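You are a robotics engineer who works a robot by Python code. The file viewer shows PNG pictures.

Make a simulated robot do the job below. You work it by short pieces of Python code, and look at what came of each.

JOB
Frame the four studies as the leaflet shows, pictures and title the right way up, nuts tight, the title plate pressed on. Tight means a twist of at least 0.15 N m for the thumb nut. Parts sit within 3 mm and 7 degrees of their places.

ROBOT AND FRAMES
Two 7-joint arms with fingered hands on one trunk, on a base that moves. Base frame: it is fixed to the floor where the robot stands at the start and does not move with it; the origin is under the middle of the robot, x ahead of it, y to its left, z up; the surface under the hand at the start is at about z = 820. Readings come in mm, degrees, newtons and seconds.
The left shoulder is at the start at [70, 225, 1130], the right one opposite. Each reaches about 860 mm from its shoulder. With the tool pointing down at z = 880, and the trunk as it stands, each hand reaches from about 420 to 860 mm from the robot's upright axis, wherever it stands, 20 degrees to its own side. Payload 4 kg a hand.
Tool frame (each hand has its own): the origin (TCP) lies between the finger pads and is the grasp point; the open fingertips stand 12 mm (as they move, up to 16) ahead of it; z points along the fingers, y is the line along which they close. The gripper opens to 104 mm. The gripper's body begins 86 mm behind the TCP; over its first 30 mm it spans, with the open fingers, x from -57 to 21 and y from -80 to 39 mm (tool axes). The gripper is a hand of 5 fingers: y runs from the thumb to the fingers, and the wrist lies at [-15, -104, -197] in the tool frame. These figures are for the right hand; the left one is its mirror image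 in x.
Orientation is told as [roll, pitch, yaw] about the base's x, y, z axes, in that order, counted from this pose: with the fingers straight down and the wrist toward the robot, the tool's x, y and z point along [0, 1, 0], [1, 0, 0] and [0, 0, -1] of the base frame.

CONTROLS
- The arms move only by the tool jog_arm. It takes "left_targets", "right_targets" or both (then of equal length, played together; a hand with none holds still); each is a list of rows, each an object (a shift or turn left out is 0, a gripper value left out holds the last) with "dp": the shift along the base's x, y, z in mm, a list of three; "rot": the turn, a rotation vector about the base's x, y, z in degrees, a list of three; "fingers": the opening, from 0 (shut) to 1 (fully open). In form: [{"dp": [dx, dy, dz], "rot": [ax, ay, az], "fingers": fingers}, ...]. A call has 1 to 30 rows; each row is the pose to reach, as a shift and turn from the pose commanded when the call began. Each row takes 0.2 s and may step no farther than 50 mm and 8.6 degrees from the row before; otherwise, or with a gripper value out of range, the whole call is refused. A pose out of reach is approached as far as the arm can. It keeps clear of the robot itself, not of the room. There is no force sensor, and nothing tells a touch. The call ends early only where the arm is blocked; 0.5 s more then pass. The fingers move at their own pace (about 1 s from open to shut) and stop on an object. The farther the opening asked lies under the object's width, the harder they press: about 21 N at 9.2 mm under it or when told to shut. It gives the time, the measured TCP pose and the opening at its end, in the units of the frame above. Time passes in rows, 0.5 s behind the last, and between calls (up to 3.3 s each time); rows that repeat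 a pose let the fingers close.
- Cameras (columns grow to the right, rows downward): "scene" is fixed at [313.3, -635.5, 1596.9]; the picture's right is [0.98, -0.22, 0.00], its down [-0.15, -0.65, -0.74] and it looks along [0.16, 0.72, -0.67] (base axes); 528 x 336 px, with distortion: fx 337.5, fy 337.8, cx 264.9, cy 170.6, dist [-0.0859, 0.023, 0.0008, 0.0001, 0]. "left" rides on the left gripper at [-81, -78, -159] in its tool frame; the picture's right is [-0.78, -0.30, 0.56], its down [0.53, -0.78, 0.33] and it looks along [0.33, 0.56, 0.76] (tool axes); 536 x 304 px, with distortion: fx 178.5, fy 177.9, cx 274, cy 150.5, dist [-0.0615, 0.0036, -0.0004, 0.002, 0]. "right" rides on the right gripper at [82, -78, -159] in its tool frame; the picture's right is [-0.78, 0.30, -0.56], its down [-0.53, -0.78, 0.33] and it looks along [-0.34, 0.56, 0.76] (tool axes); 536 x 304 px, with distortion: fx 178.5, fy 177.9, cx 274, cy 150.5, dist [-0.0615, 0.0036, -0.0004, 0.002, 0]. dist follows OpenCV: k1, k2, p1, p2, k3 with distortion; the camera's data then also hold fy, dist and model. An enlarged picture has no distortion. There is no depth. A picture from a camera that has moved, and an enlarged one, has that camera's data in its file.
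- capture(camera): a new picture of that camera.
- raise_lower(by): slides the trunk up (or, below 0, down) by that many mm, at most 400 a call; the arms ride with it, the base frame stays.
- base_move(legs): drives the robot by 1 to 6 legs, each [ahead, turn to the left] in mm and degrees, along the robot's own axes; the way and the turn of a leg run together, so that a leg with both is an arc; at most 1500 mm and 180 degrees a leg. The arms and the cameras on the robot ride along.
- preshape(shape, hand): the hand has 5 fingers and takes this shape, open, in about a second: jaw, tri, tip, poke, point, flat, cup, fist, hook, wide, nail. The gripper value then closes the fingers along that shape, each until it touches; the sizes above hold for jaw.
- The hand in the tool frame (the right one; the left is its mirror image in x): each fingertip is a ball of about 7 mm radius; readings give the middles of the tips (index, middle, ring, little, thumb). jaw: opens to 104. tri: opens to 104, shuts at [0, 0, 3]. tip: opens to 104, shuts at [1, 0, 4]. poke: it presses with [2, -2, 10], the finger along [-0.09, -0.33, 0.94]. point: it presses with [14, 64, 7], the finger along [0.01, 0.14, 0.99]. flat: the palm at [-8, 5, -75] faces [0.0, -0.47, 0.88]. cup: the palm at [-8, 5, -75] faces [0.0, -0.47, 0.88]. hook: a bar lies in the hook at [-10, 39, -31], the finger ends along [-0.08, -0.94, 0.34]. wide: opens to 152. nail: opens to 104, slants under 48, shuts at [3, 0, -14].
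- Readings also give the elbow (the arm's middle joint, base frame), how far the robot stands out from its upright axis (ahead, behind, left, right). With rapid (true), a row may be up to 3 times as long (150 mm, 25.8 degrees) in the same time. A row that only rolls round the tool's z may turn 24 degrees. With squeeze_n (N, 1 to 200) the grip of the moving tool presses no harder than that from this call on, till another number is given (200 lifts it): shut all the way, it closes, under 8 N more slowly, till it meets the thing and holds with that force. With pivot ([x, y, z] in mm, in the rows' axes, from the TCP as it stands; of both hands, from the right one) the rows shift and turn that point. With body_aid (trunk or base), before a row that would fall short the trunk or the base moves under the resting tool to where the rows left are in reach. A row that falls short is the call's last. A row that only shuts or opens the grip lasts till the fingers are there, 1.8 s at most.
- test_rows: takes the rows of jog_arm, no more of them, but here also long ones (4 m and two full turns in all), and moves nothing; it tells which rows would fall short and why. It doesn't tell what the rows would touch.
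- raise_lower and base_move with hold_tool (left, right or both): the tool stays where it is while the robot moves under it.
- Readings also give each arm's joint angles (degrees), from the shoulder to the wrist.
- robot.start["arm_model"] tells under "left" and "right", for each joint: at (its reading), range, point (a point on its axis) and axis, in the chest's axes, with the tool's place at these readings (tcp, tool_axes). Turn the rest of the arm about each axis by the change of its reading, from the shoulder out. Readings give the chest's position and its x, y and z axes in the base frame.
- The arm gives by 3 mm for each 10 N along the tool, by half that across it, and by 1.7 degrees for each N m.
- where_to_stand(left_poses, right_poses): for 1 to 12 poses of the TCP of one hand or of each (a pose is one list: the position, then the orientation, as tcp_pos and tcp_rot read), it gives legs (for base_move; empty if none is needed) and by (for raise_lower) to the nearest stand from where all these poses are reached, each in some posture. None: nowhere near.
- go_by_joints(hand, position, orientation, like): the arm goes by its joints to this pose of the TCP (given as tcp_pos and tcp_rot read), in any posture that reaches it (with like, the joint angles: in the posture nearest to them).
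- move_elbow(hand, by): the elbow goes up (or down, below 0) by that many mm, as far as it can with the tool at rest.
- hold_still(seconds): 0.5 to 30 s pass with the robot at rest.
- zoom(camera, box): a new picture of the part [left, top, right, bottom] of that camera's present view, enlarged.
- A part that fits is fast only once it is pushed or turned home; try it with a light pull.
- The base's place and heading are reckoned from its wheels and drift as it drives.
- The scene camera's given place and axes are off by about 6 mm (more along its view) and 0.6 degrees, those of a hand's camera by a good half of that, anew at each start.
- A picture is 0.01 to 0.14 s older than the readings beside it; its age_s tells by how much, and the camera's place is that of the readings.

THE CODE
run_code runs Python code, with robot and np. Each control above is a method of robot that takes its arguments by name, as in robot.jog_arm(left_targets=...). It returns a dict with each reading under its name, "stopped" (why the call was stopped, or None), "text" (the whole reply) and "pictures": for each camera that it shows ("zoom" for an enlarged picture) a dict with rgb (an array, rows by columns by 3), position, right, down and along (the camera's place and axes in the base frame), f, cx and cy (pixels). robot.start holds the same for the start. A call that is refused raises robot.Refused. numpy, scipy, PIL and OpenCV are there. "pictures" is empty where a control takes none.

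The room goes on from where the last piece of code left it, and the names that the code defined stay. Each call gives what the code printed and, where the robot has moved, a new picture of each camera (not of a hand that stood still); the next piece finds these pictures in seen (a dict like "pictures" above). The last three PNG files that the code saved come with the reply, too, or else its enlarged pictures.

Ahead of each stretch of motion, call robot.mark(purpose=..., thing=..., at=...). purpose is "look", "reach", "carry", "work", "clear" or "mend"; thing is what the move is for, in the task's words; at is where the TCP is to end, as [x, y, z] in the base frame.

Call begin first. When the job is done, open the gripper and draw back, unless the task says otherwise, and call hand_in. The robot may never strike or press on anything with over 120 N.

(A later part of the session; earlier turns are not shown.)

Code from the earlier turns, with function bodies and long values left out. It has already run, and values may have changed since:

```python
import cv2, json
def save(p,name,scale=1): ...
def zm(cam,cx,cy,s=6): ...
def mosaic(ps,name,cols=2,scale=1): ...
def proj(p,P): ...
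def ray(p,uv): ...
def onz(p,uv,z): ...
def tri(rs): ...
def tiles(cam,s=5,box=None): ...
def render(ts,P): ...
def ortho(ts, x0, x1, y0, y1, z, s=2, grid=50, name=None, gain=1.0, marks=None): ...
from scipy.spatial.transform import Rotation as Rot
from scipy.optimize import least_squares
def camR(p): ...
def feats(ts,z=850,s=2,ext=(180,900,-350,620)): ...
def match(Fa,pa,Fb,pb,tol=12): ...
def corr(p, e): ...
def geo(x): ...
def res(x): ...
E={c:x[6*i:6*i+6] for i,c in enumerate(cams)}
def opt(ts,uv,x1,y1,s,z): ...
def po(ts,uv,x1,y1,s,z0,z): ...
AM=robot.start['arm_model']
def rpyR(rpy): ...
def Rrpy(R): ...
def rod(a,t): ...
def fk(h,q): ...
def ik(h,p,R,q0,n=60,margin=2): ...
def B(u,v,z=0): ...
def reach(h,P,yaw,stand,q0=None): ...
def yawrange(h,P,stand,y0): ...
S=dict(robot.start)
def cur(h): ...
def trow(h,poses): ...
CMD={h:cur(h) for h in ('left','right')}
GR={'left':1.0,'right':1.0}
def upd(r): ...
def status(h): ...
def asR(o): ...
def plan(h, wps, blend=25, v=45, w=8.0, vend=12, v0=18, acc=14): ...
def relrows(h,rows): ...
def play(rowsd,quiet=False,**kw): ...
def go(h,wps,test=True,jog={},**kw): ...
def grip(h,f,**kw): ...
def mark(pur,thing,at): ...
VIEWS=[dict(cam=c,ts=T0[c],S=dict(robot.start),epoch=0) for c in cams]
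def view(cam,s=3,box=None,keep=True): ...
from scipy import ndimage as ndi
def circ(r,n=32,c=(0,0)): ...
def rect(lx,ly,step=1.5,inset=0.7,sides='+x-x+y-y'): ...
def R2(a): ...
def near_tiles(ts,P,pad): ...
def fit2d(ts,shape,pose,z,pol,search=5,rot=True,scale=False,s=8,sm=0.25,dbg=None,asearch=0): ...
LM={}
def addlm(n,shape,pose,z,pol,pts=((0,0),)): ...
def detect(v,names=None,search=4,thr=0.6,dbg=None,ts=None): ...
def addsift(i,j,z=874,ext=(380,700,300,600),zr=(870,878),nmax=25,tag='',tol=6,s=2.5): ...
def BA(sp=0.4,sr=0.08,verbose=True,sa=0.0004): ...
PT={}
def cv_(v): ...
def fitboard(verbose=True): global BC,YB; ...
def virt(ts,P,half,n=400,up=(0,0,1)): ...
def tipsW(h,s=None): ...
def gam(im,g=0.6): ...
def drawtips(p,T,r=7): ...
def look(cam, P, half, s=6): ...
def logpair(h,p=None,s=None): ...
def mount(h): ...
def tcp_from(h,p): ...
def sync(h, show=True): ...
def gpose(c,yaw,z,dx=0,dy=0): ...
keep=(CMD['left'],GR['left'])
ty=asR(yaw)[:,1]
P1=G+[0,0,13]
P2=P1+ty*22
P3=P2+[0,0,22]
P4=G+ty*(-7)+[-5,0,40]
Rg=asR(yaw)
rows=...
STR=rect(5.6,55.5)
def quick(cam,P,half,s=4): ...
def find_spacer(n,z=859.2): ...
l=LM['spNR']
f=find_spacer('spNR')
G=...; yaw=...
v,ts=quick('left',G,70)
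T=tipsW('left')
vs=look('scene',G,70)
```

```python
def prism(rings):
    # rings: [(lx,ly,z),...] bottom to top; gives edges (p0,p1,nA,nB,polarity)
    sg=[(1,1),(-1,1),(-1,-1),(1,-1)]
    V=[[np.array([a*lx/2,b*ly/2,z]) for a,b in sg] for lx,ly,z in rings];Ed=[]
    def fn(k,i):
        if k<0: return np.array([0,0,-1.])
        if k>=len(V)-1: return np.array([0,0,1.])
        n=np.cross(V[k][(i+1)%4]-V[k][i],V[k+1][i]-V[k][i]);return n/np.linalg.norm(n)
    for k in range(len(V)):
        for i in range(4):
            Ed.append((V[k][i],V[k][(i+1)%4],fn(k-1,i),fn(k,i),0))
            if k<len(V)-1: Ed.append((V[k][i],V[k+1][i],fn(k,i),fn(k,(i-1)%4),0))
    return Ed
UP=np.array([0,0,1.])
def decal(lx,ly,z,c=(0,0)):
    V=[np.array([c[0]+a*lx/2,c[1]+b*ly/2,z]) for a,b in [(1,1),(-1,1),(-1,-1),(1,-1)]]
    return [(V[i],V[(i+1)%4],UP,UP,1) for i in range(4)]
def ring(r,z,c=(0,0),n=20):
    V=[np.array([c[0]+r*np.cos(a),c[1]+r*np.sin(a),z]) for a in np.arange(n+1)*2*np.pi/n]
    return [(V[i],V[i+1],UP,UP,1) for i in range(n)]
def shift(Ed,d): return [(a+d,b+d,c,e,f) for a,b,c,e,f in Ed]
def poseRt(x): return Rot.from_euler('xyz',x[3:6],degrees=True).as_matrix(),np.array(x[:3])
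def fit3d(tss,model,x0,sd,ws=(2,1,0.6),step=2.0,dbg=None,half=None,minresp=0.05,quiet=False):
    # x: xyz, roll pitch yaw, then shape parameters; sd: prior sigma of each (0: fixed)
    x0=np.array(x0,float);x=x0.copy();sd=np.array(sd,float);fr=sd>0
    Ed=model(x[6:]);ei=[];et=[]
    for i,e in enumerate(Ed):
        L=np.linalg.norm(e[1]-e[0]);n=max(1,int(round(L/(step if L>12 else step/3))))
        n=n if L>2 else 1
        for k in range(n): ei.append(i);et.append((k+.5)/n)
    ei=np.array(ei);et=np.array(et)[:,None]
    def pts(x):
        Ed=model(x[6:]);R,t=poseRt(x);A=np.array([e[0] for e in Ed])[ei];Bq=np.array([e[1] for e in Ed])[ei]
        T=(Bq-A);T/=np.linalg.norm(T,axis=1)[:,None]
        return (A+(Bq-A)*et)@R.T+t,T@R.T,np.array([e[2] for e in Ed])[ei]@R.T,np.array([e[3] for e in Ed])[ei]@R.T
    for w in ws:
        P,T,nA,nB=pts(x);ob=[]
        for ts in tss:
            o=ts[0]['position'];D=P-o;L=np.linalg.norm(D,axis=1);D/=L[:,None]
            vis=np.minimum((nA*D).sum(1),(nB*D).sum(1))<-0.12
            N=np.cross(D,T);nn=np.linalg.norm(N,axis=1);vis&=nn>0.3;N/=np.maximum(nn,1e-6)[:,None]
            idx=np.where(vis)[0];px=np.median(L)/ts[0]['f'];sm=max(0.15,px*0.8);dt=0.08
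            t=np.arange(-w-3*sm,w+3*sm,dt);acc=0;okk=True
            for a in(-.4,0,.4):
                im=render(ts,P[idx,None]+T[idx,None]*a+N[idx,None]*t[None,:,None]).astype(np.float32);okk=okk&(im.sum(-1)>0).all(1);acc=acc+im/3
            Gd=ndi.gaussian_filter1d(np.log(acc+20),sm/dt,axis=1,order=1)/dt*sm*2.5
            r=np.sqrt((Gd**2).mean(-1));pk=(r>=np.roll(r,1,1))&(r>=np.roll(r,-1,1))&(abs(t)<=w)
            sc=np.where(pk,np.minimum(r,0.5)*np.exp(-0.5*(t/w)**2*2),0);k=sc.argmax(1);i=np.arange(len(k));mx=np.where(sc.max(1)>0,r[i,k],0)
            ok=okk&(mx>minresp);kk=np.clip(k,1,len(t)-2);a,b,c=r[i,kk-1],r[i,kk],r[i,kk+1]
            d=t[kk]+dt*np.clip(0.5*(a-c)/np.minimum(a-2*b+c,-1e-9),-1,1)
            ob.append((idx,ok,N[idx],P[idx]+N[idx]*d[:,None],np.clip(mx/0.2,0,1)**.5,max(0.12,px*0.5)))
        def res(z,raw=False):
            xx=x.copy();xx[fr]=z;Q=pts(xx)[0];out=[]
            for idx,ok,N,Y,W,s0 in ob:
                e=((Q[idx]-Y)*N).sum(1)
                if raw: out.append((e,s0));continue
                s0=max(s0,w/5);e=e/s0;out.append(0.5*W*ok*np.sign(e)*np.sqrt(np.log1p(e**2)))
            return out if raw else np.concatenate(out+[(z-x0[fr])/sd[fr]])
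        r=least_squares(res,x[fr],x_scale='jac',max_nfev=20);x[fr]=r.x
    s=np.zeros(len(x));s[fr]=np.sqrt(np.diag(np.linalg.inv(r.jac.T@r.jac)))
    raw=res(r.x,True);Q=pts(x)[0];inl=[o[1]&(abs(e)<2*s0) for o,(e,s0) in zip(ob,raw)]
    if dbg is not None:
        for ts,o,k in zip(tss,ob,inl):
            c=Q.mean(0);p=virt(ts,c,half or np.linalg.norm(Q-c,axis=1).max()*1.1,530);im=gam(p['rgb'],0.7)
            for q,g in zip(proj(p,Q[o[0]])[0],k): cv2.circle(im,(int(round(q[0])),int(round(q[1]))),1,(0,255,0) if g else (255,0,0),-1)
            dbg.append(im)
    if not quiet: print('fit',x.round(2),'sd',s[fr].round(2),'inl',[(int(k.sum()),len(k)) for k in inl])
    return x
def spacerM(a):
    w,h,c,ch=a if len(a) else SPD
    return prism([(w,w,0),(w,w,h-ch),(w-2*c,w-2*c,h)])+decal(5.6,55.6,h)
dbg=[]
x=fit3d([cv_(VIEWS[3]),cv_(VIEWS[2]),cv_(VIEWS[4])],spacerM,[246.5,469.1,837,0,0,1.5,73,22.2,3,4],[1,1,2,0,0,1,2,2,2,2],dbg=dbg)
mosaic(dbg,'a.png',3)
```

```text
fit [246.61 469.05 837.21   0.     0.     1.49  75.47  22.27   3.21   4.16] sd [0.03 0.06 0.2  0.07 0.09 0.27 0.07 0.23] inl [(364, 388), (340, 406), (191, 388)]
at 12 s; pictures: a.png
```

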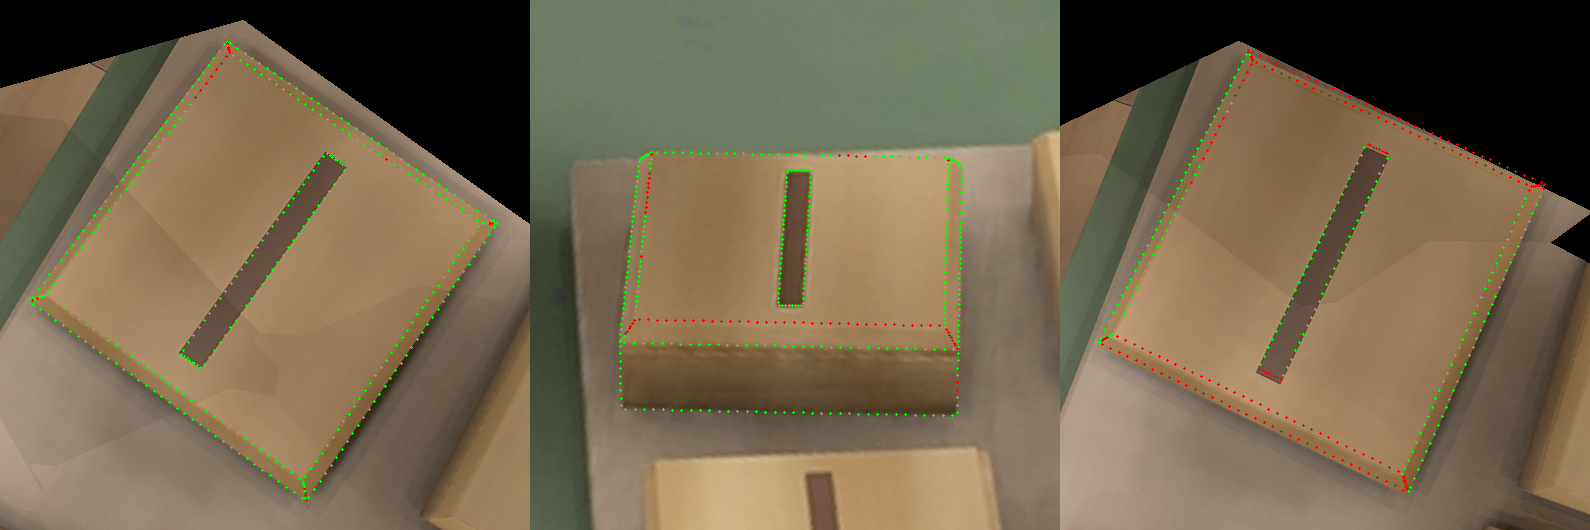

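```python
SPD=[75.4,22.1,3.2,4.2]
BA(verbose=False);xb=fitboard();BC=xb[:2].copy();YB=xb[2];print(E['left'].round(2),VIEWS[4]['e'].round(2))
def inhand(h,v,x):
    # pose of a part in the tool frame, from the hand's own camera
    ts=cv_(v);q=dict(ts[0]);t,R=mount(h);Rc=R@Rot.from_rotvec(np.radians(E[h][3:])).as_matrix();tc=t+R@E[h][:3]
    Rt=camR(q)@Rc.T;pt=q['position']-Rt@tc;Ro,to=poseRt(x)
    return (Rt.T@(to-pt),Rt.T@Ro),(pt,Rt)
def tcp_for(H,x):
    Ro,to=poseRt(x);Rt=Ro@H[1].T;return to-Rt@H[0],Rt
v,ts=quick('left',G,70);dbg=[]
x=fit3d([ts],spacerM,[*LM['spNR']['pose'][:2]+[0,-2],837.2,0,0,7.4],[3,3,1,.3,.3,2],ws=(3,1.5,.6),dbg=dbg)
H,_=inhand('left',v,x);print(H[0].round(2),H[1].round(3))
del LM['spNR']
ZB=845.2
tgt=[*B(60,-60,858.1+5),0,0,YB];P,Rt=tcp_for(H,tgt);print(P,Rrpy(Rt))
mark('carry','spacer block',P-[0,0,18])
p0=CMD['left'][0]
go('left',[(p0+[0,0,75],None,None),(P+[0,0,45],Rt,None),(P,Rt,None,25)],blend=18)
v=view('left',4);ts=cv_(v)
print(detect(v,search=2.5).keys())
vr=look('right',P,90,5);tr=cv_(vr)
mosaic([dbg[0],gam(virt(ts,P-[0,0,10],90,530)['rgb']),gam(virt(tr,P-[0,0,10],90,530)['rgb'])],'a.png',3)
```

```text
board [443.434 142.509   7.435   1.   ] max res 0.1
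[-0.06  4.19 -2.08  0.32 -0.14 -0.22] [ 0.07  0.25 -0.3  -0.02  0.   -0.  ]
fit [ 2.6053e+02  3.4881e+02  8.3617e+02 -3.6000e-01  1.0000e-01  9.5100e+00] sd [0.09 0.13 0.19 0.15 0.14 0.08] inl [(264, 414)]
[ 2.23  2.38 18.35] [[ 1.    -0.03  -0.002]
 [-0.03  -1.    -0.007]
 [-0.002  0.007 -1.   ]]
[508.29476272  92.79606329 881.4723203 ] [ -0.13970087   0.42566162 -84.3004502 ]
left t 15.3 pos [509.1, 93.7, 882.2] rot [-0.1, 0.6, -84.0] w 70.4 | cmd [508.3  92.8 881.5] [ -0.1   0.4 -84.3] | q [-66.6, 145.3, 47.7, 99.0, 141.7, -32.8, -56.5] chest 1130.3 stopped None
dict_keys(['dow+1+39', 'dow-1+79', 'dow-1+39', 'dow-1-39', 'dow-1-79', 'holeW2b', 'holeG1b', 'holeG2b'])
at 15 s; pictures: scene, left, a.png
```

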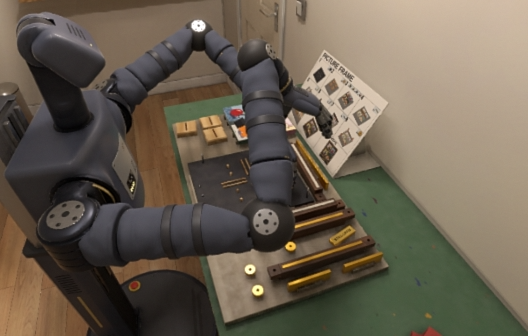

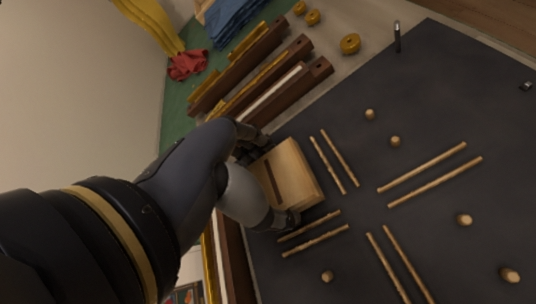

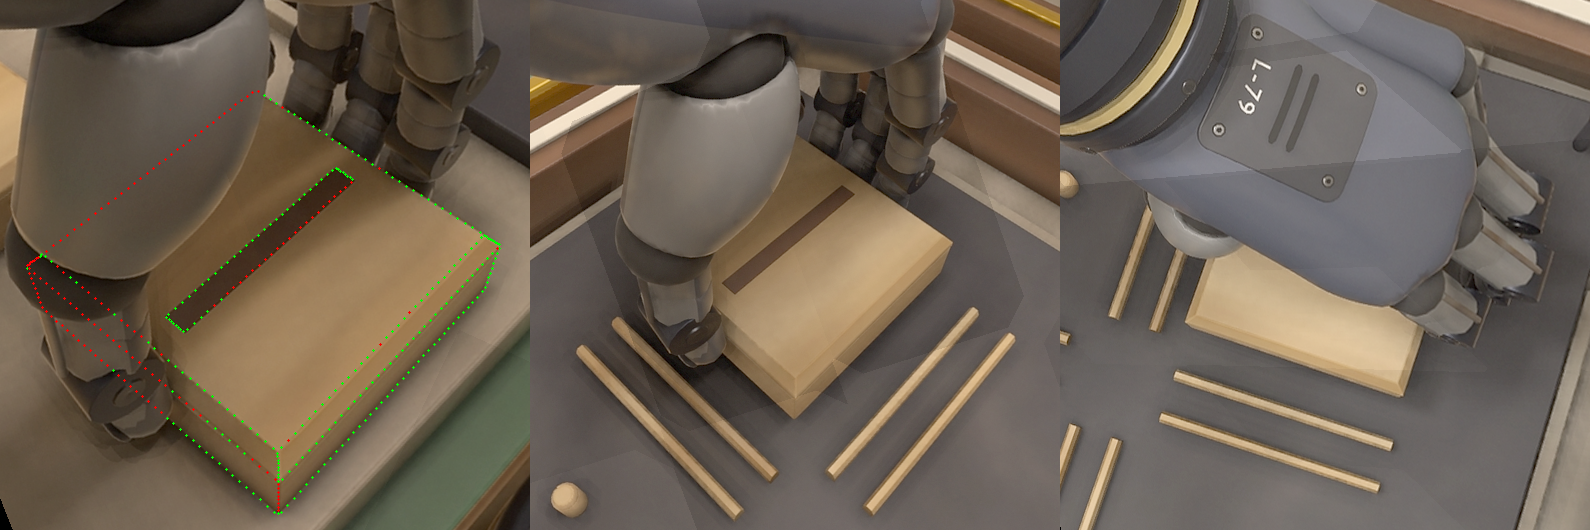

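```python
def relocal(v,sp=0.6,sr=0.1,show=True):
    ns=[n for n in v.get('obs',{}) if n in PT]
    if len(ns)<1: print('relocal: no points');return
    D=np.array([v['obs'][n] for n in ns]);X=np.array([PT[n] for n in ns]);w=dict(v);w['ts']=v['ts'][:1]
    def res(e,raw=False):
        w['e']=e;p=cv_(w)[0];d=(X-p['position'])@camR(p);L=np.linalg.norm(d,axis=1)[:,None];r=(d/L-D)
        if raw: return np.linalg.norm(r*L,axis=1)
        r=r/np.sqrt(0.0004**2+(0.12/L)**2);r=r/(1+(r**2).sum(1,keepdims=True)/4)**0.35
        return np.r_[r.ravel(),e/([sp]*3+[sr]*3)]
    e=least_squares(res,np.zeros(6)).x;v['e']=e;rr=res(e,True)
    if show: print('relocal',v['cam'],len(ns),'pts e',e.round(2),'res med %.2f max %.2f'%(np.median(rr),rr.max()))
def seeall(cam,s=4,box=None,keep=True,names=None,search=2.5):
    v=view(cam,s,box,keep);detect(v,names,search);relocal(v);detect(v,names,1.0);relocal(v,show=False);return v
relocal(v);print(detect(v,search=1).keys());relocal(v)
vr=seeall('right',5,[0,80,300,304])
BA();xb=fitboard();BC=xb[:2].copy();YB=xb[2]
dbg=[];x=fit3d([cv_(v),cv_(vr)],spacerM,tgt,[2,2,2,1,1,1],ws=(2.5,1.2,.6),dbg=dbg)
print('off',(x[:3]-B(60,-60,863.1)).round(2),(x[3:]-[0,0,YB]).round(2))
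x1=fit3d([cv_(v)],spacerM,tgt,[2,2,2,1,1,1],ws=(2.5,1.2,.6));print('left only',(x1-x).round(2))
H,Tn=inhand('left',v,x);print(H[0].round(2),H[1].round(3),Tn[0].round(2),Rrpy(Tn[1]).round(2))
mosaic(dbg,'a.png',2)
```

```text
relocal left 6 pts e [-1.36  0.04 -0.08  0.15 -0.17  0.01] res med 0.09 max 0.29
dict_keys(['dow+1+39', 'dow-1+79', 'dow-1+39', 'dow-1-39', 'dow-1-79', 'holeW2b', 'holeG1b', 'holeG2a', 'holeG2b'])
relocal left 7 pts e [-1.44  0.07 -0.    0.13 -0.14 -0.01] res med 0.12 max 0.26
relocal right 9 pts e [ 0.48  0.4   0.45 -0.01  0.08 -0.03] res med 0.10 max 0.20
left [-0.35  4.32 -2.64  0.39 -0.13 -0.11] +- [1.06 0.77 1.42 0.07 0.06 0.08]
right [-2.84  3.29 -3.28 -0.22  0.21 -0.16] +- [1.23 0.99 1.46 0.1  0.09 0.09]
scene [-0.53  1.74  0.68  0.02 -0.11 -0.44] +- [1.77 1.79 2.   0.07 0.08 0.07]
drift {}
 view 0 left n 107 res 0.03 max 0.23 [ 0.24  0.04  0.15  0.   -0.07  0.01]
 view 1 right n 80 res 0.03 max 0.22 [-0.26 -0.1  -0.26 -0.01 -0.03 -0.  ]
 view 2 scene n 68 res 0.06 max 0.25 [-0.  0.  0.  0. -0. -0.]
 view 3 left n 38 res 0.03 max 0.15 [ 0.09 -0.08  0.33 -0.02  0.09 -0.  ]
 view 4 left n 10 res 0.04 max 0.14 [ 0.25  0.3  -0.35 -0.06  0.05 -0.  ]
 view 5 left n 9 res 0.06 max 0.09 [-0.6  -0.16 -0.19  0.11 -0.08 -0.01]
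 view 6 right n 11 res 0.07 max 0.12 [ 0.19  0.17  0.19 -0.01  0.05 -0.01]
board [442.531 143.035   7.311   0.998] max res 0.12
fit [ 5.1127e+02  9.1860e+01  8.6419e+02  1.1000e-01 -6.3000e-01  6.6600e+00] sd [0.1  0.12 0.19 0.23 0.22 0.11] inl [(278, 414), (124, 396)]
off [1.59 0.7  1.09] [ 0.11 -0.63 -0.65]
fit [ 5.1129e+02  9.1820e+01  8.6411e+02  1.0000e-02 -5.5000e-01  6.6200e+00] sd [0.12 0.18 0.28 0.25 0.22 0.11] inl [(273, 414)]
left only [ 0.02 -0.04 -0.08 -0.1   0.08 -0.04]
[ 3.13  1.52 17.6 ] [[ 1.    -0.012 -0.011]
 [-0.012 -1.    -0.007]
 [-0.011  0.007 -1.   ]] [508.01  92.89 881.81] [ 1.000e-02  5.000e-01 -8.403e+01]
at 15 s; pictures: a.png
```

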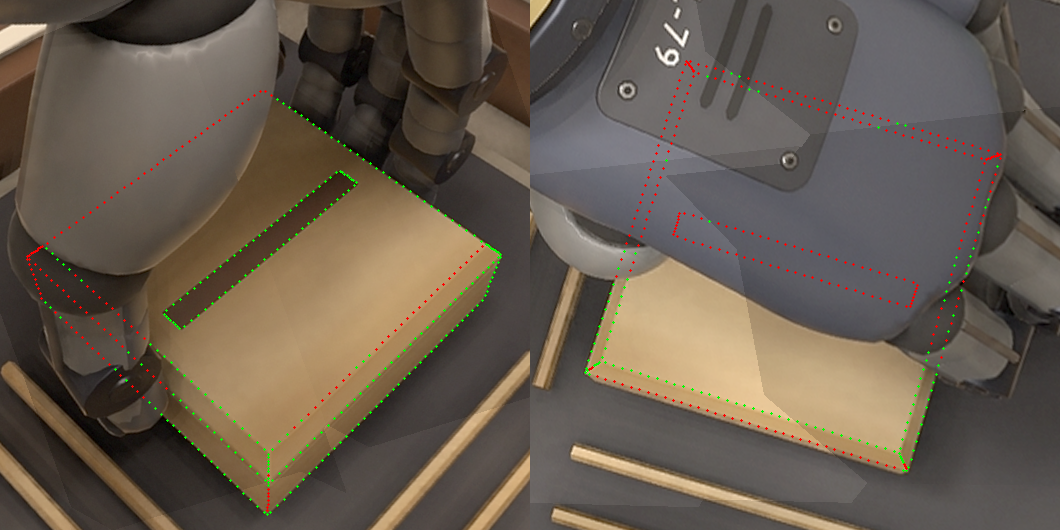

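```python
np.set_printoptions(suppress=True,linewidth=160)
def moved(h,xn,xg):
    Rn,tn=poseRt(xn);Rg,tg=poseRt(xg);D=Rg@Rn.T;p,R=CMD[h]
    return D@(p-tn)+tg,D@R
def xpose(u,v,z,dyaw=0): return np.array([*B(u,v,z),0,0,YB+dyaw])
P1,R1=moved('left',x,xpose(60,-60,860));P2,R2_=moved('left',x,xpose(60,-60,ZB-2))
mark('work','spacer block',P2)
play({'left':[(P1,R1,0.6),(P1-[0,0,4],R1,0.6),(P1-[0,0,10],R1,0.6),(P2,R1,0.6)]})
v=seeall('left',4,[200,0,536,304],keep=False)
dbg=[];x=fit3d([cv_(v)],spacerM,xpose(60,-60,ZB+1),[2,2,4,1,1,1],ws=(3,1.2,.6),dbg=dbg)
print('off',(x-xpose(60,-60,ZB)).round(2));mosaic(dbg,'a.png',1)
```

```text
left t 16.5 pos [506.2, 92.6, 867.3] rot [-0.2, 0.5, -83.6] w 69.4 | cmd [506.9  92.1 860.5] [ -0.8   0.3 -83.7] | q [-66.5, 146.7, 44.7, 99.0, 145.3, -30.3, -59.5] chest 1129.9 stopped None
relocal left 8 pts e [-0.18 -0.31  0.44  0.07 -0.04  0.01] res med 0.06 max 0.09
fit [509.09  91.58 849.89  -0.1   -0.     7.13] sd [0.09 0.13 0.21 0.19 0.16 0.08] inl [(259, 414)]
off [-0.59  0.42  4.69 -0.1  -0.   -0.18]
at 17 s; pictures: scene, left, a.png
```

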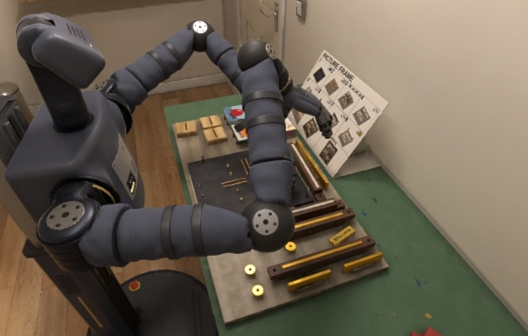

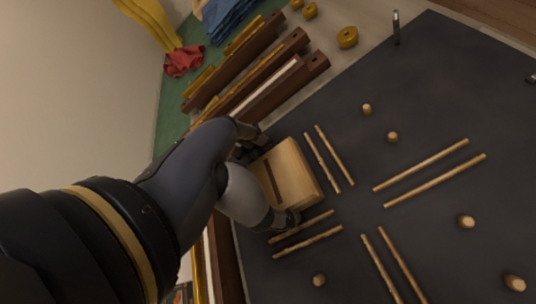

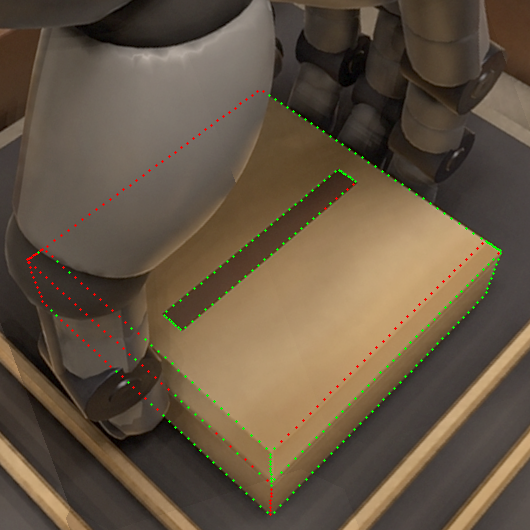

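```python
print(S['text'])
print(robot.test_rows(left_targets=[{'dp':[0,0,-3]},{'dp':[0,0,-8]}])['text'])
```

```text
t: 16.5
left_tcp_pos: [506.2, 92.6, 867.3]
left_tcp_rot: [-0.2, 0.5, -83.6]
left_grip_width: 69.4
left_shape: jaw
left_fingertips: [[-5.9, 44.5, 4.7], [11.3, 44.9, 3.3], [26.8, 43.8, 0.0], [42.3, 39.0, -11.9], [0.1, -41.0, 2.9]]
left_joint angles: [-66.5, 146.7, 44.7, 99.0, 145.3, -30.3, -59.5]
left_elbow: [338.1, 392.3, 1229.2]
left hand out of reach, approached as far as the arm can: row 4 (row 4: joint 1, 2 at its end (1 is at the shoulder); short by 6.0 mm and 0.0 degrees)
right_tcp_pos: [531.9, -18.2, 1134.1]
right_tcp_rot: [0.1, 0.2, -0.1]
right_grip_width: 103.5
right_shape: jaw
right_fingertips: [[5.9, 57.8, 3.1], [-10.2, 58.8, 3.8], [-28.6, 58.6, -0.3], [-43.5, 57.8, -18.9], [0.2, -59.0, 2.3]]
right_joint angles: [92.2, 13.6, -55.5, 97.4, 56.2, -115.2, 65.6]
right_elbow: [392.2, -287.1, 1151.3]
left joints allow a turn about the tool's z of: [0.0, -10.0]
trunk travel left (down, up): [-625.0, 315.0]
robot x, y, heading: [0.6, 0.6, -0.1]
stands out: [608.0, 270.0, 474.0, 357.0]
chest position: [1.2, 0.0, 1129.9]
chest axes: [[1.0, -0.0002, -0.0002], [0.0002, 1.0, 0.0004], [0.0002, -0.0004, 1.0]]
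left hand would fall short: row 2 (row 2: joint 1, 2 at its end (1 is at the shoulder); short by 6.0 mm and 0.0 degrees; another posture of the arm reaches the last pose; with body_aid the robot looks for a place from which the rows are in reach)
left fingertips at the last pose, as now bent (base frame): [[505.0, 49.0, 854.0], [522.0, 51.0, 854.0], [538.0, 53.0, 858.0], [552.0, 60.0, 869.0], [501.0, 134.0, 856.0]]
at 17 s; pictures: scene
```

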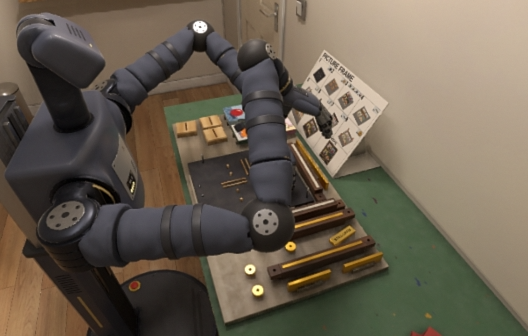

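```python
def play(rowsd,quiet=False,**kw):
    n=max(len(r) for r in rowsd.values())
    rowsd={h:list(r)+[r[-1]]*(n-len(r)) for h,r in rowsd.items()}
    for i in range(0,n,30):
        r=robot.jog_arm(**{h+'_targets':relrows(h,rw[i:i+30]) for h,rw in rowsd.items()},**kw);upd(r)
        for h,rw in rowsd.items():
            last=rw[i:i+30][-1];CMD[h]=(np.array(last[0]),last[1]);GR[h]=last[2]
        odd=[l for l in r['text'].split('\n') if not any(l.startswith(k) for k in('t:','left_','right_','trunk travel','robot x','stands out','chest ')) and 'joints allow' not in l]
        if odd: print('NOTE',odd)
        r['bad']=bool(r['stopped']) or 'out of reach' in r['text']
        if r['bad']:
            print('STOPPED/SHORT',r['stopped'])
            for h in rowsd: CMD[h]=cur(h)
            break
    if not quiet:
        for h in rowsd: status(h)
    return r
def trunk(by,**kw):
    r=robot.raise_lower(by=by,**kw);upd(r)
    if 'hold_tool' not in kw:
        for h in CMD: CMD[h]=(CMD[h][0]+[0,0,by],CMD[h][1])
    return r
CMD['left']=cur('left')
r=trunk(-7);status('left');print(S['chest axes'],S['chest position'])
v=seeall('left',4,[200,0,536,304],keep=False)
x=fit3d([cv_(v)],spacerM,xpose(60,-60,ZB+1),[2,2,4,1,1,1],ws=(3,1.2,.6))
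print('off',(x-xpose(60,-60,ZB)).round(2))
```

```text
left t 17.4 pos [506.1, 93.3, 864.0] rot [-0.5, 0.2, -83.2] w 70.0 | cmd [506.2  92.6 860.3] [ -0.2   0.5 -83.6] | q [-66.4, 146.4, 44.7, 99.1, 145.6, -30.2, -59.6] chest 1124.2 stopped None
[[1.0, 0.0001, 0.0003], [-0.0001, 1.0, 0.0004], [-0.0003, -0.0004, 1.0]] [-0.1, -0.4, 1124.2]
relocal left 7 pts e [ 0.35  0.25 -1.15  0.04  0.01 -0.05] res med 0.06 max 0.13
fit [509.19  91.41 845.81  -0.78  -0.15   7.33] sd [0.11 0.15 0.23 0.2  0.17 0.09] inl [(251, 414)]
off [-0.49  0.25  0.61 -0.78 -0.15  0.02]
at 17 s; pictures: scene, right, left, 368_zoom.png, 369_zoom.png, 370_zoom.png
```

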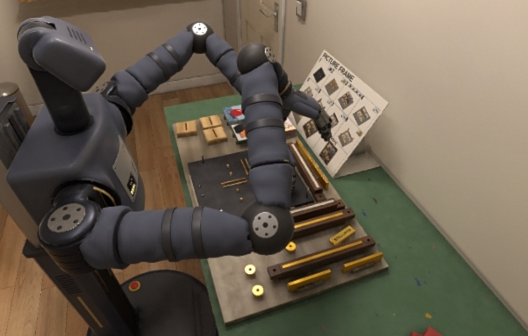

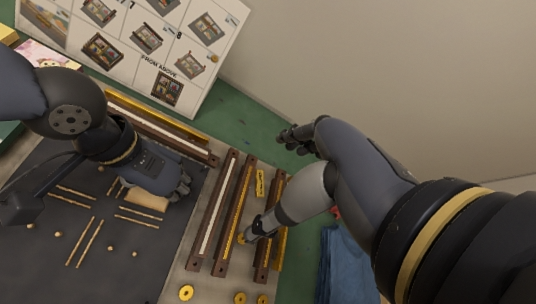

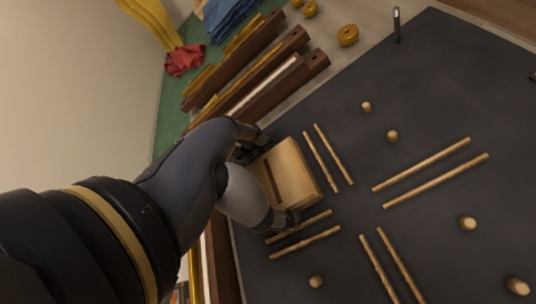

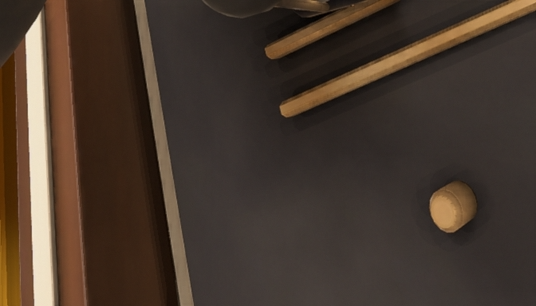

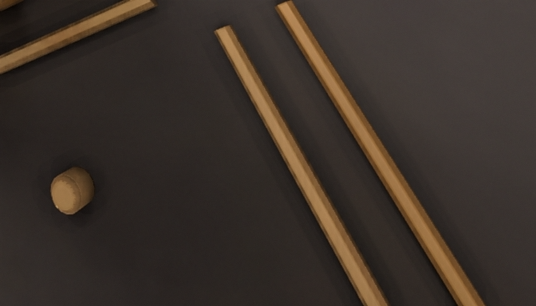

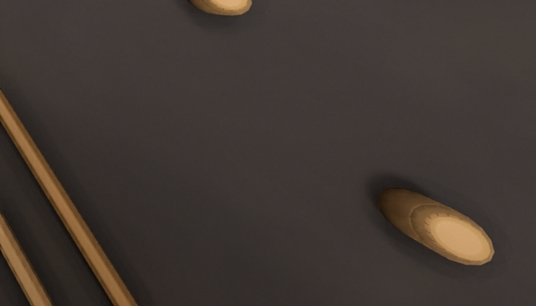

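```python
def chest(): return np.array([0.5,0,S['chest position'][2]])
def ikw(h,P,ori,q0,**k): return ik(h,np.array(P,float)-chest(),asR(ori),q0,**k)
def jpath(h,qa,qb,n=8):
    for s in np.linspace(0,1,n+1):
        q=np.array(qa)+(np.array(qb)-qa)*s;p,R,ax,pt=fk(h,q);print('  ',(p+chest()).round(0),Rrpy(R).round(0),'elbow',(pt[3]+chest()).round(0))
l=LM['spFR2'];print(l['pose'])
qa=ikw('left',[500,105,960],-83,S['left_joint angles'],n=8,margin=0)[0];print(qa.round(0))
for q0 in ([40,55,-20,120,60,-100,20],[10,50,10,120,70,-100,0]):
    qb,e,_=ikw('left',[349,400,950],9.7,q0);print(qb.round(0),e);jpath('left',qa,qb)
for n,P,y in [('TL',B(60,60,863),7.3),('BL',B(-60,60,863),-82.7),('BR',B(-60,-60,863),-82.7),('FL',(342,487,855),-82.7),('NL',(246,469,855),-88.5)]:
    q,e,pt=ikw('left',P,y,qb);print(n,q.round(0),round(e,1),(pt[3]+chest()).round(0))
```

```text
[349.65503265 402.32303833   9.70798524]
[-54. 143.  46. 102. 148. -39. -55.]
[-31.  61.  53. 142.  64. -91.  35.] 2.32122883904933
   [500. 105. 960.] [  0.  -0. -83.] elbow [ 297.  413. 1274.]
   [477. 160. 969.] [ -3.   3. -77.] elbow [ 260.  458. 1261.]
   [453. 211. 973.] [ -4.   6. -70.] elbow [ 219.  496. 1240.]
   [431. 256. 973.] [ -3.   9. -61.] elbow [ 177.  525. 1212.]
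   [410. 296. 970.] [ -1.  11. -50.] elbow [ 135.  545. 1176.]
   [393. 330. 965.] [  1.  11. -37.] elbow [  95.  554. 1134.]
   [377. 358. 959.] [  3.   9. -23.] elbow [  59.  553. 1089.]
   [363. 382. 954.] [ 3.  5. -7.] elbow [  29.  542. 1040.]
   [349. 401. 950.] [-0.  0. 10.] elbow [  5. 520. 991.]
[-31.  61.  53. 142.  64. -91.  35.] 2.3209444179744914
   [500. 105. 960.] [  0.  -0. -83.] elbow [ 297.  413. 1274.]
   [477. 160. 969.] [ -3.   3. -77.] elbow [ 260.  458. 1261.]
   [453. 211. 973.] [ -4.   6. -70.] elbow [ 219.  496. 1240.]
   [431. 256. 973.] [ -3.   9. -61.] elbow [ 177.  525. 1212.]
   [410. 296. 970.] [ -1.  11. -50.] elbow [ 135.  545. 1176.]
   [393. 330. 965.] [  1.  11. -37.] elbow [  95.  554. 1134.]
   [377. 358. 959.] [  3.   9. -23.] elbow [  59.  553. 1088.]
   [363. 382. 954.] [ 3.  5. -7.] elbow [  29.  542. 1040.]
   [349. 401. 950.] [-0.  0. 10.] elbow [  5. 520. 991.]
TL [-57. 138.  36. 126.  47. -54. 107.] 0.0 [ 290.  438. 1249.]
BL [-50. 119.  29. 127. 124. -30. -52.] 0.0 [ 210.  509. 1218.]
BR [-61. 141.  42. 125. 108. -18. -19.] 0.0 [ 310.  421. 1240.]
FL [-28.  70.  34.  95. 110. -94. -86.] 0.0 [  39.  539. 1027.]
NL [ -44.   56.   55.  109.  107. -104.  -89.] 0.0 [-40. 508. 994.]
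at 17 s; pictures: none, as the robot has not moved
```

```python
rng=np.random.default_rng(0)
def family(h,P,ori,zc,n=40,off=(0,0)):
    m=AM[h];out=[]
    for k in range(n):
        q0=m['lo']+(m['hi']-m['lo'])*rng.random(7);q0[0]=rng.uniform(-40,110);q0[1]=rng.uniform(0,80);q0[3]=90;q0[5]=-70;q0[2]=rng.uniform(-110,60);q0[4]=rng.uniform(20,130)
        q,e,pt=ik(h,np.array(P,float)-[off[0],off[1],zc],asR(ori),q0,n=25)
        if e<1: out.append((np.minimum(q-m['lo'],m['hi']-q).min(),q,pt[3]+[off[0],off[1],zc]))
    return out
for zc in (1124,1230):
    print(zc)
    for n,P,y in [('FR2',(349,400,855),9.7),('FR2h',(349,400,930),9.7),('TL7',B(60,60,863),7.3),('TL',B(60,60,863),-82.7),('TR',B(60,-60,863),-82.7),('BL',B(-60,60,863),-82.7),('BR',B(-60,-60,863),-82.7),('FL',(342,487,855),-82.7),('NL',(246,469,855),-88.5)]:
        f=[a for a in family('left',P,y,zc,14) if a[1][1]<90]
        f.sort(key=lambda a:a[1][0])
        print(' ',n,[(int(a[0]),a[1].round(0).astype(int).tolist(),int(a[2][2])) for a in ([f[0],f[-1]] if f else [])])
```

```text
1124
  FR2 [(3, [-32, 47, 37, 140, 46, -82, 26], 930), (3, [-17, 31, 36, 140, 41, -95, 12], 856)]
  FR2h []
  TL7 [(7, [19, -3, -1, 126, -8, -108, 4], 818), (17, [62, 56, -71, 126, 40, -85, 74], 1037)]
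  TL [(17, [35, 36, -18, 100, 79, -97, -48], 915), (43, [88, 60, -98, 100, 117, -55, -54], 1114)]
  TR [(23, [43, 26, -33, 99, 72, -91, -36], 916), (45, [77, 44, -84, 99, 100, -57, -34], 1071)]
  BL [(17, [16, 42, -9, 127, 82, -96, -36], 893), (17, [49, 71, -57, 127, 97, -61, -36], 1052)]
  BR [(15, [27, 24, -26, 125, 65, -100, -25], 861), (19, [50, 46, -56, 125, 79, -71, -15], 977)]
  FL [(17, [-22, 67, 32, 95, 107, -98, -84], 1007), (14, [-18, 65, 31, 95, 104, -101, -84], 994)]
  NL [(10, [-43, 56, 54, 109, 107, -105, -88], 990), (6, [-39, 54, 53, 109, 105, -108, -87], 975)]
1230
  FR2 [(13, [-27, 23, 28, 131, 31, -74, 5], 955), (13, [-17, 8, 35, 131, 27, -83, -11], 915)]
  FR2h [(5, [-37, 47, 34, 138, 42, -74, 28], 1046), (5, [-5, 8, 41, 138, 26, -104, -14], 904)]
  TL7 [(22, [5, -1, -2, 119, -6, -87, 7], 903), (25, [71, 54, -101, 119, 28, -68, 90], 1158)]
  TL [(24, [25, 32, -17, 94, 71, -90, -60], 980), (2, [104, 44, -145, 94, -21, 29, 89], 1276)]
  TR [(23, [29, 16, -22, 92, 57, -91, -52], 958), (52, [53, 38, -66, 92, 85, -60, -41], 1072)]
  BL [(14, [2, 24, -1, 119, 62, -101, -57], 929), (24, [68, 69, -98, 119, 94, -39, -44], 1175)]
  BR [(23, [12, 21, -24, 117, 54, -91, -41], 929), (26, [76, 48, -107, 117, 77, -34, -14], 1168)]
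  FL [(39, [-26, 75, 10, 87, 115, -76, -99], 1146), (18, [-13, 55, 21, 87, 93, -97, -94], 1046)]
  NL [(22, [-44, 55, 38, 102, 100, -90, -100], 1091), (14, [-34, 48, 39, 102, 93, -101, -99], 1046)]
at 17 s; pictures: none, as the robot has not moved
```

```python
def gbj(h,P,ori,like):
    r=robot.go_by_joints(hand=h,position=[float(a) for a in P],orientation=[float(a) for a in Rrpy(asR(ori))],like=[float(a) for a in like]);upd(r)
    CMD[h]=(np.array(P,float),asR(ori));status(h)
    if r['stopped']: CMD[h]=cur(h);print(r['text'][:400])
    return r
for n in ('dow+1-39','dow+1-79'): LM.pop(n)
mark('clear','spacer block',CMD['left'][0]+[0,0,105])
grip('left',0.82)
trunk(105)
l=LM['spFR2'];yaw=l['pose'][2];G=gpose(l['pose'],yaw,854.5,3)
qb,e,_=ikw('left',G+[0,0,45],yaw,[-20,25,28,133,31,-80,5],n=9);print(qb.round(0),e);jpath('left',S['left_joint angles'],qb,5)
mark('reach','spacer block',G)
gbj('left',G+[0,0,45],yaw,qb)
sync('left')
v=seeall('left',4);ts=cv_(v)
ortho(ts,290,450,320,500,859.2,4,grid=20,name='a.png',gain=1.3,marks=list(tipsW('left')))
f=fit2d(ts,STR,l['pose'],859.2,-1,4,asearch=2);print(f)
vr=look('right',B(60,-60,860),70,5);detect(vr,search=2);relocal(vr)
x=fit3d([cv_(vr)],spacerM,xpose(60,-60,ZB),[2,2,.5,.3,.3,1],ws=(2,1.2,.6));print('off',(x-xpose(60,-60,ZB)).round(2))
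```

```text
left t 18.9 pos [505.9, 89.3, 862.2] rot [-0.6, 0.3, -83.2] w 85.0 | cmd [506.2  92.6 860.3] [ -0.2   0.5 -83.6] | q [-66.5, 146.8, 44.5, 99.1, 145.6, -29.9, -59.1] chest 1123.7 stopped None
[-23.  25.  32. 136.  34. -84.   7.] 3.1709088743738724e-13
   [507.  94. 965.] [ -1.   0. -83.] elbow [ 336.  394. 1329.]
   [491. 249. 989.] [  2.   6. -71.] elbow [ 237.  496. 1317.]
   [445. 361. 984.] [  6.   9. -56.] elbow [ 125.  550. 1256.]
   [396. 419. 956.] [  8.   8. -37.] elbow [  30.  545. 1157.]
   [364. 428. 922.] [  7.   4. -15.] elbow [ -24.  483. 1045.]
   [350. 399. 899.] [ 0.  0. 10.] elbow [-29. 375. 951.]
left t 25.3 pos [349.4, 400.4, 898.8] rot [0.0, 0.1, 9.5] w 85.9 | cmd [350.2 399.4 899.5] [0.  0.  9.7] | q [-23.0, 25.7, 31.9, 135.8, 34.5, -84.2, 7.0] chest 1229.0 stopped None
sync left [-0.56  0.95  0.02] [-0.03  0.24 -0.22] cam-tcp [ 0.28 -0.12  1.03]
relocal left 9 pts e [ 0.77 -0.89  0.03  0.04  0.05 -0.08] res med 0.12 max 0.60
{'p': array([349.52057617, 402.89466767,   9.50847676,   1.        ]), 'inl': np.float64(0.5), 'rms': 0.061433487630891084, 'score': np.float64(0.9574453667557986)}
relocal right 3 pts e [ 0.13  0.08  0.36  0.04  0.06 -0.09] res med 0.46 max 0.95
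fit [509.07  90.73 846.5    0.07  -0.22   7.4 ] sd [0.12 0.11 0.41 0.29 0.28 0.12] inl [(366, 396)]
off [-0.61 -0.42  1.3   0.07 -0.22  0.09]
at 25 s; pictures: scene, right, left, a.png
```

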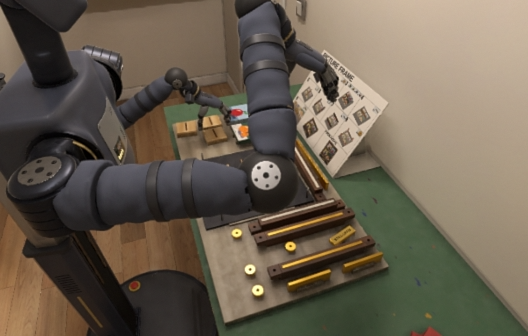

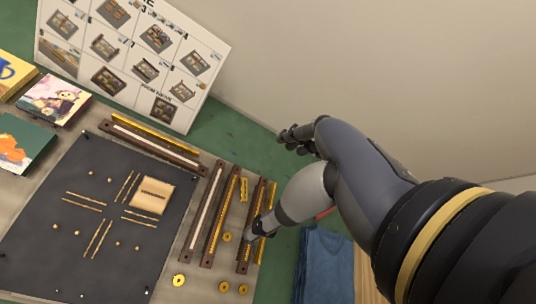

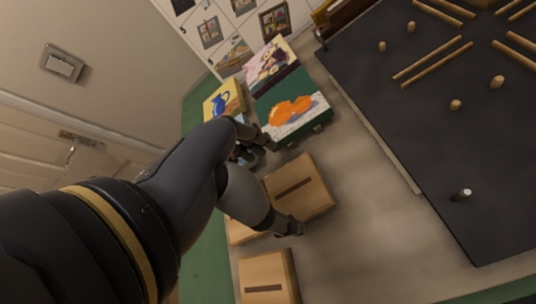

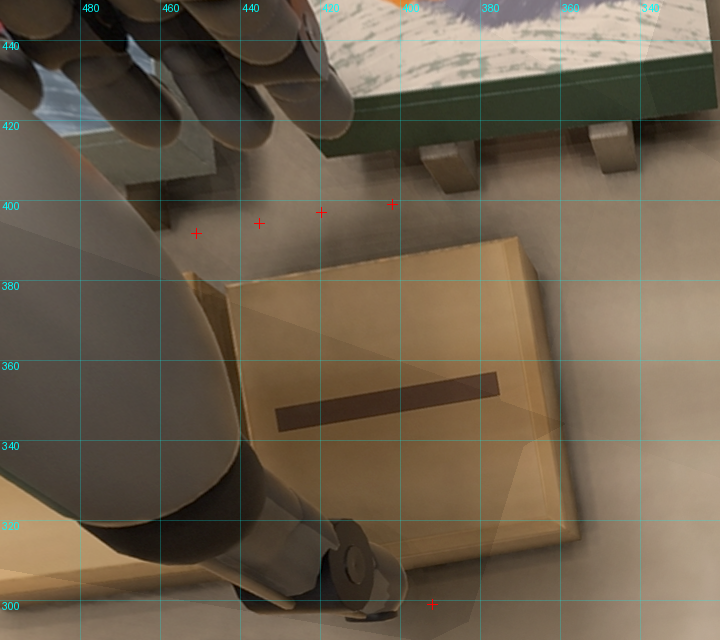

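```python
def vsync(h,v):
    _,(p,R)=inhand(h,v,np.zeros(6))
    print('vsync',h,(p-CMD[h][0]).round(2),np.degrees(Rot.from_matrix(R@CMD[h][1].T).as_rotvec()).round(2));CMD[h]=(p,R)
vsync('left',v)
yaw=f['p'][2];G=gpose(f['p'],yaw,855.5,3)
go('left',[(G,yaw,None,16)])
if abs(S['left_tcp_pos'][2]-855.5)<2.5:
    grip('left',0.6);print(S['left_fingertips'])
v,ts=quick('left',G,70);dbg=[]
x=fit3d([ts],spacerM,[f['p'][0]+2,f['p'][1],837.2,0,0,yaw+1],[3,3,1,.5,.5,2],ws=(3,1.5,.6),dbg=dbg)
H,_=inhand('left',v,x);print(H[0].round(2),H[1].round(3))
mosaic(dbg,'a.png',1)
P,Rt=tcp_for(H,xpose(60,60,863));print(P,Rrpy(Rt))
p0=CMD['left'][0];wps=[(p0+[0,0,72],None,None),(P+[0,0,45],Rt,None),(P,Rt,None,25)]
print(robot.test_rows(left_targets=relrows('left',plan('left',wps+[(P-[0,0,60],Rt,None)],blend=18)))['text'])
```

```text
vsync left [ 0.92 -1.23  0.04] [-0.09  0.01  0.  ]
left t 26.3 pos [349.1, 400.6, 855.9] rot [0.1, -0.1, 9.8] w 86.3 | cmd [350.  399.9 855.5] [0.  0.  9.5] | q [-26.1, 21.9, 29.0, 131.3, 30.6, -75.6, 3.8] chest 1229.1 stopped None
left t 27.3 pos [350.3, 401.3, 855.4] rot [0.1, -0.1, 9.8] w 71.0 | cmd [350.  399.9 855.5] [0.  0.  9.5] | q [-26.0, 22.0, 29.1, 131.4, 30.7, -75.7, 3.9] chest 1229.1 stopped None
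[[-6.2, 42.9, 3.2], [11.1, 43.4, 4.0], [28.2, 42.0, 0.2], [42.0, 40.1, -11.9], [-0.4, -41.4, 3.3]]
fit [348.82 402.62 838.1   -0.08  -0.37  11.35] sd [0.15 0.11 0.23 0.16 0.19 0.09] inl [(224, 414)]
[ 2.48  1.   17.39] [[ 0.029  1.     0.001]
 [ 1.    -0.029 -0.005]
 [-0.005  0.001 -1.   ]]
[493.75455711 207.61189976 880.38864719] [0.05725293 0.31450336 5.67511606]
every row is in reach
left fingertips at the last pose, as now bent (base frame): [[537.0, 206.0, 816.0], [535.0, 223.0, 816.0], [532.0, 240.0, 820.0], [529.0, 254.0, 832.0], [452.0, 203.0, 817.0]]
at 27 s; pictures: scene, left, a.png
```

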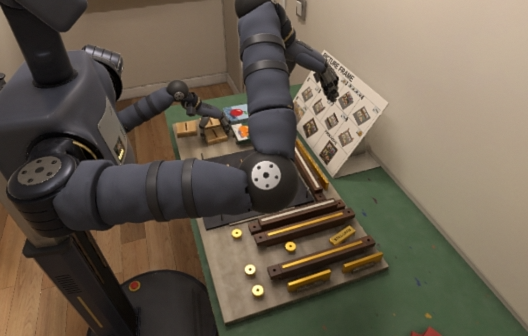

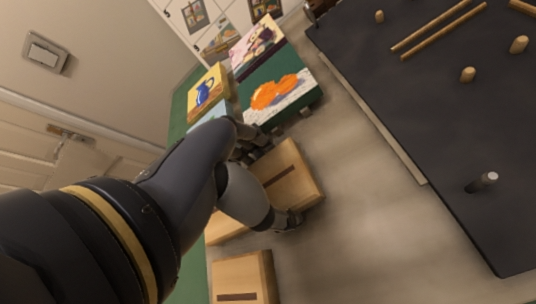

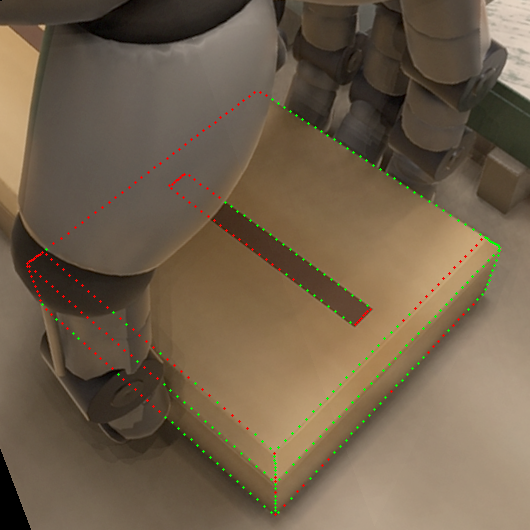

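```python
del LM['spFR2']
H=(H[0],Rot.from_euler('z',1.0,degrees=True).as_matrix()@H[1]);P,Rt=tcp_for(H,xpose(60,60,863));print(Rrpy(Rt))
def measure_held(h,model,xexp,box=None,extra=None,sd=[2.5,2.5,2.5,1,1,1.5],ws=(3,1.3,.6),names=None):
    v=seeall(h,4,box,keep=False,names=names);dbg=[]
    x=fit3d([cv_(v)]+(extra or []),model,xexp,sd,ws=ws,dbg=dbg);print('off',(x[:6]-xexp[:6]).round(2));return x,v,dbg
mark('carry','spacer block',P-[0,0,18])
go('left',[(p0+[0,0,60],None,None),(P+[0,0,35],Rt,None),(P,Rt,None,25)],blend=15)
x,v,dbg=measure_held('left',spacerM,xpose(60,60,863));print(list(v['obs']))
mosaic(dbg,'a.png',1)
```

```text
[0.0627331  0.31345626 6.67513053]
left t 29.8 pos [494.1, 209.0, 880.6] rot [0.5, 0.2, 7.0] w 71.3 | cmd [493.8 207.6 880.4] [0.1 0.3 6.7] | q [10.0, 16.9, -14.3, 120.5, 4.0, -91.8, 25.9] chest 1229.1 stopped None
relocal left 5 pts e [-0.27  1.35 -0.18 -0.09 -0.03  0.03] res med 0.13 max 0.62
fit [493.39 211.46 862.42   0.83  -0.2    7.85] sd [0.19 0.13 0.31 0.22 0.25 0.11] inl [(249, 414)]
off [-1.02  1.27 -0.58  0.83 -0.2   0.53]
['dow-1+39.0', 'dow-1-39.0', 'dow-1-79.0', 'studTR.0', 'holeW1b.0']
at 30 s; pictures: scene, left, a.png
```

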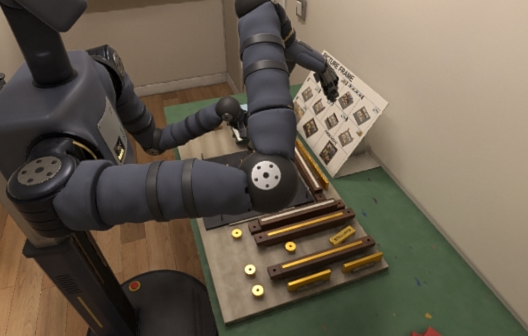

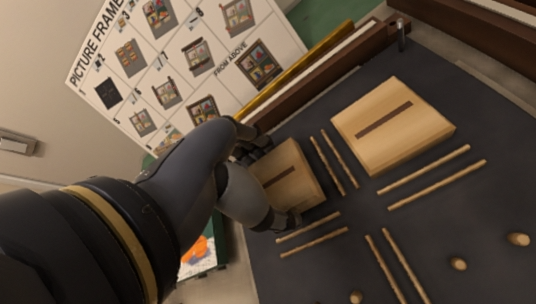

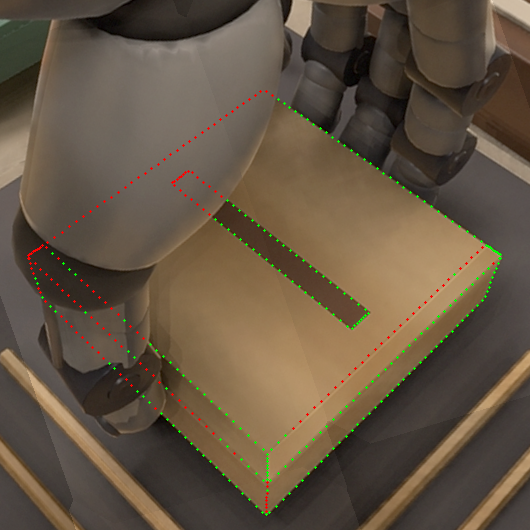

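```python
def rotE(Ed,a):
    R=Rot.from_euler('z',a,degrees=True).as_matrix();return [(R@p,R@q,R@c,R@d,f) for p,q,c,d,f in Ed]
def ribsM(a):
    off,w,h,tw,ch,L,c=a
    one=prism([(L,w,0),(L,w,h-ch),(L,tw,h)]);Ed=[]
    for k in range(4):
        for s_ in(1,-1): Ed+=rotE(shift(one,np.array([c,s_*off,0])),90*k)
    return Ed
dbg=[]
xr=fit3d([cv_(VIEWS[i]) for i in (0,1,5)]+[cv_(v)],ribsM,[*BC,845.2,0,0,YB,7.65,3.6,6,1.8,1.8,80,60],[.5,.5,1,0,0,.2,.5,.5,1,.5,1,1,.5],ws=(1,.6,.4),step=4,dbg=dbg,half=60)
print(BC,YB);mosaic(dbg[1:],'a.png',3)
```

```text
fit [442.54 143.26 848.92   0.     0.     7.34   7.68   4.     4.36   2.15   2.87  79.62  59.63] sd [0.02 0.02 0.32 0.01 0.02 0.05 0.33 0.04 0.22 0.12 0.07] inl [(411, 725), (403, 698), (570, 702), (635, 729)]
[442.53134144 143.03490838] 7.3111488568112355
at 30 s; pictures: a.png
```

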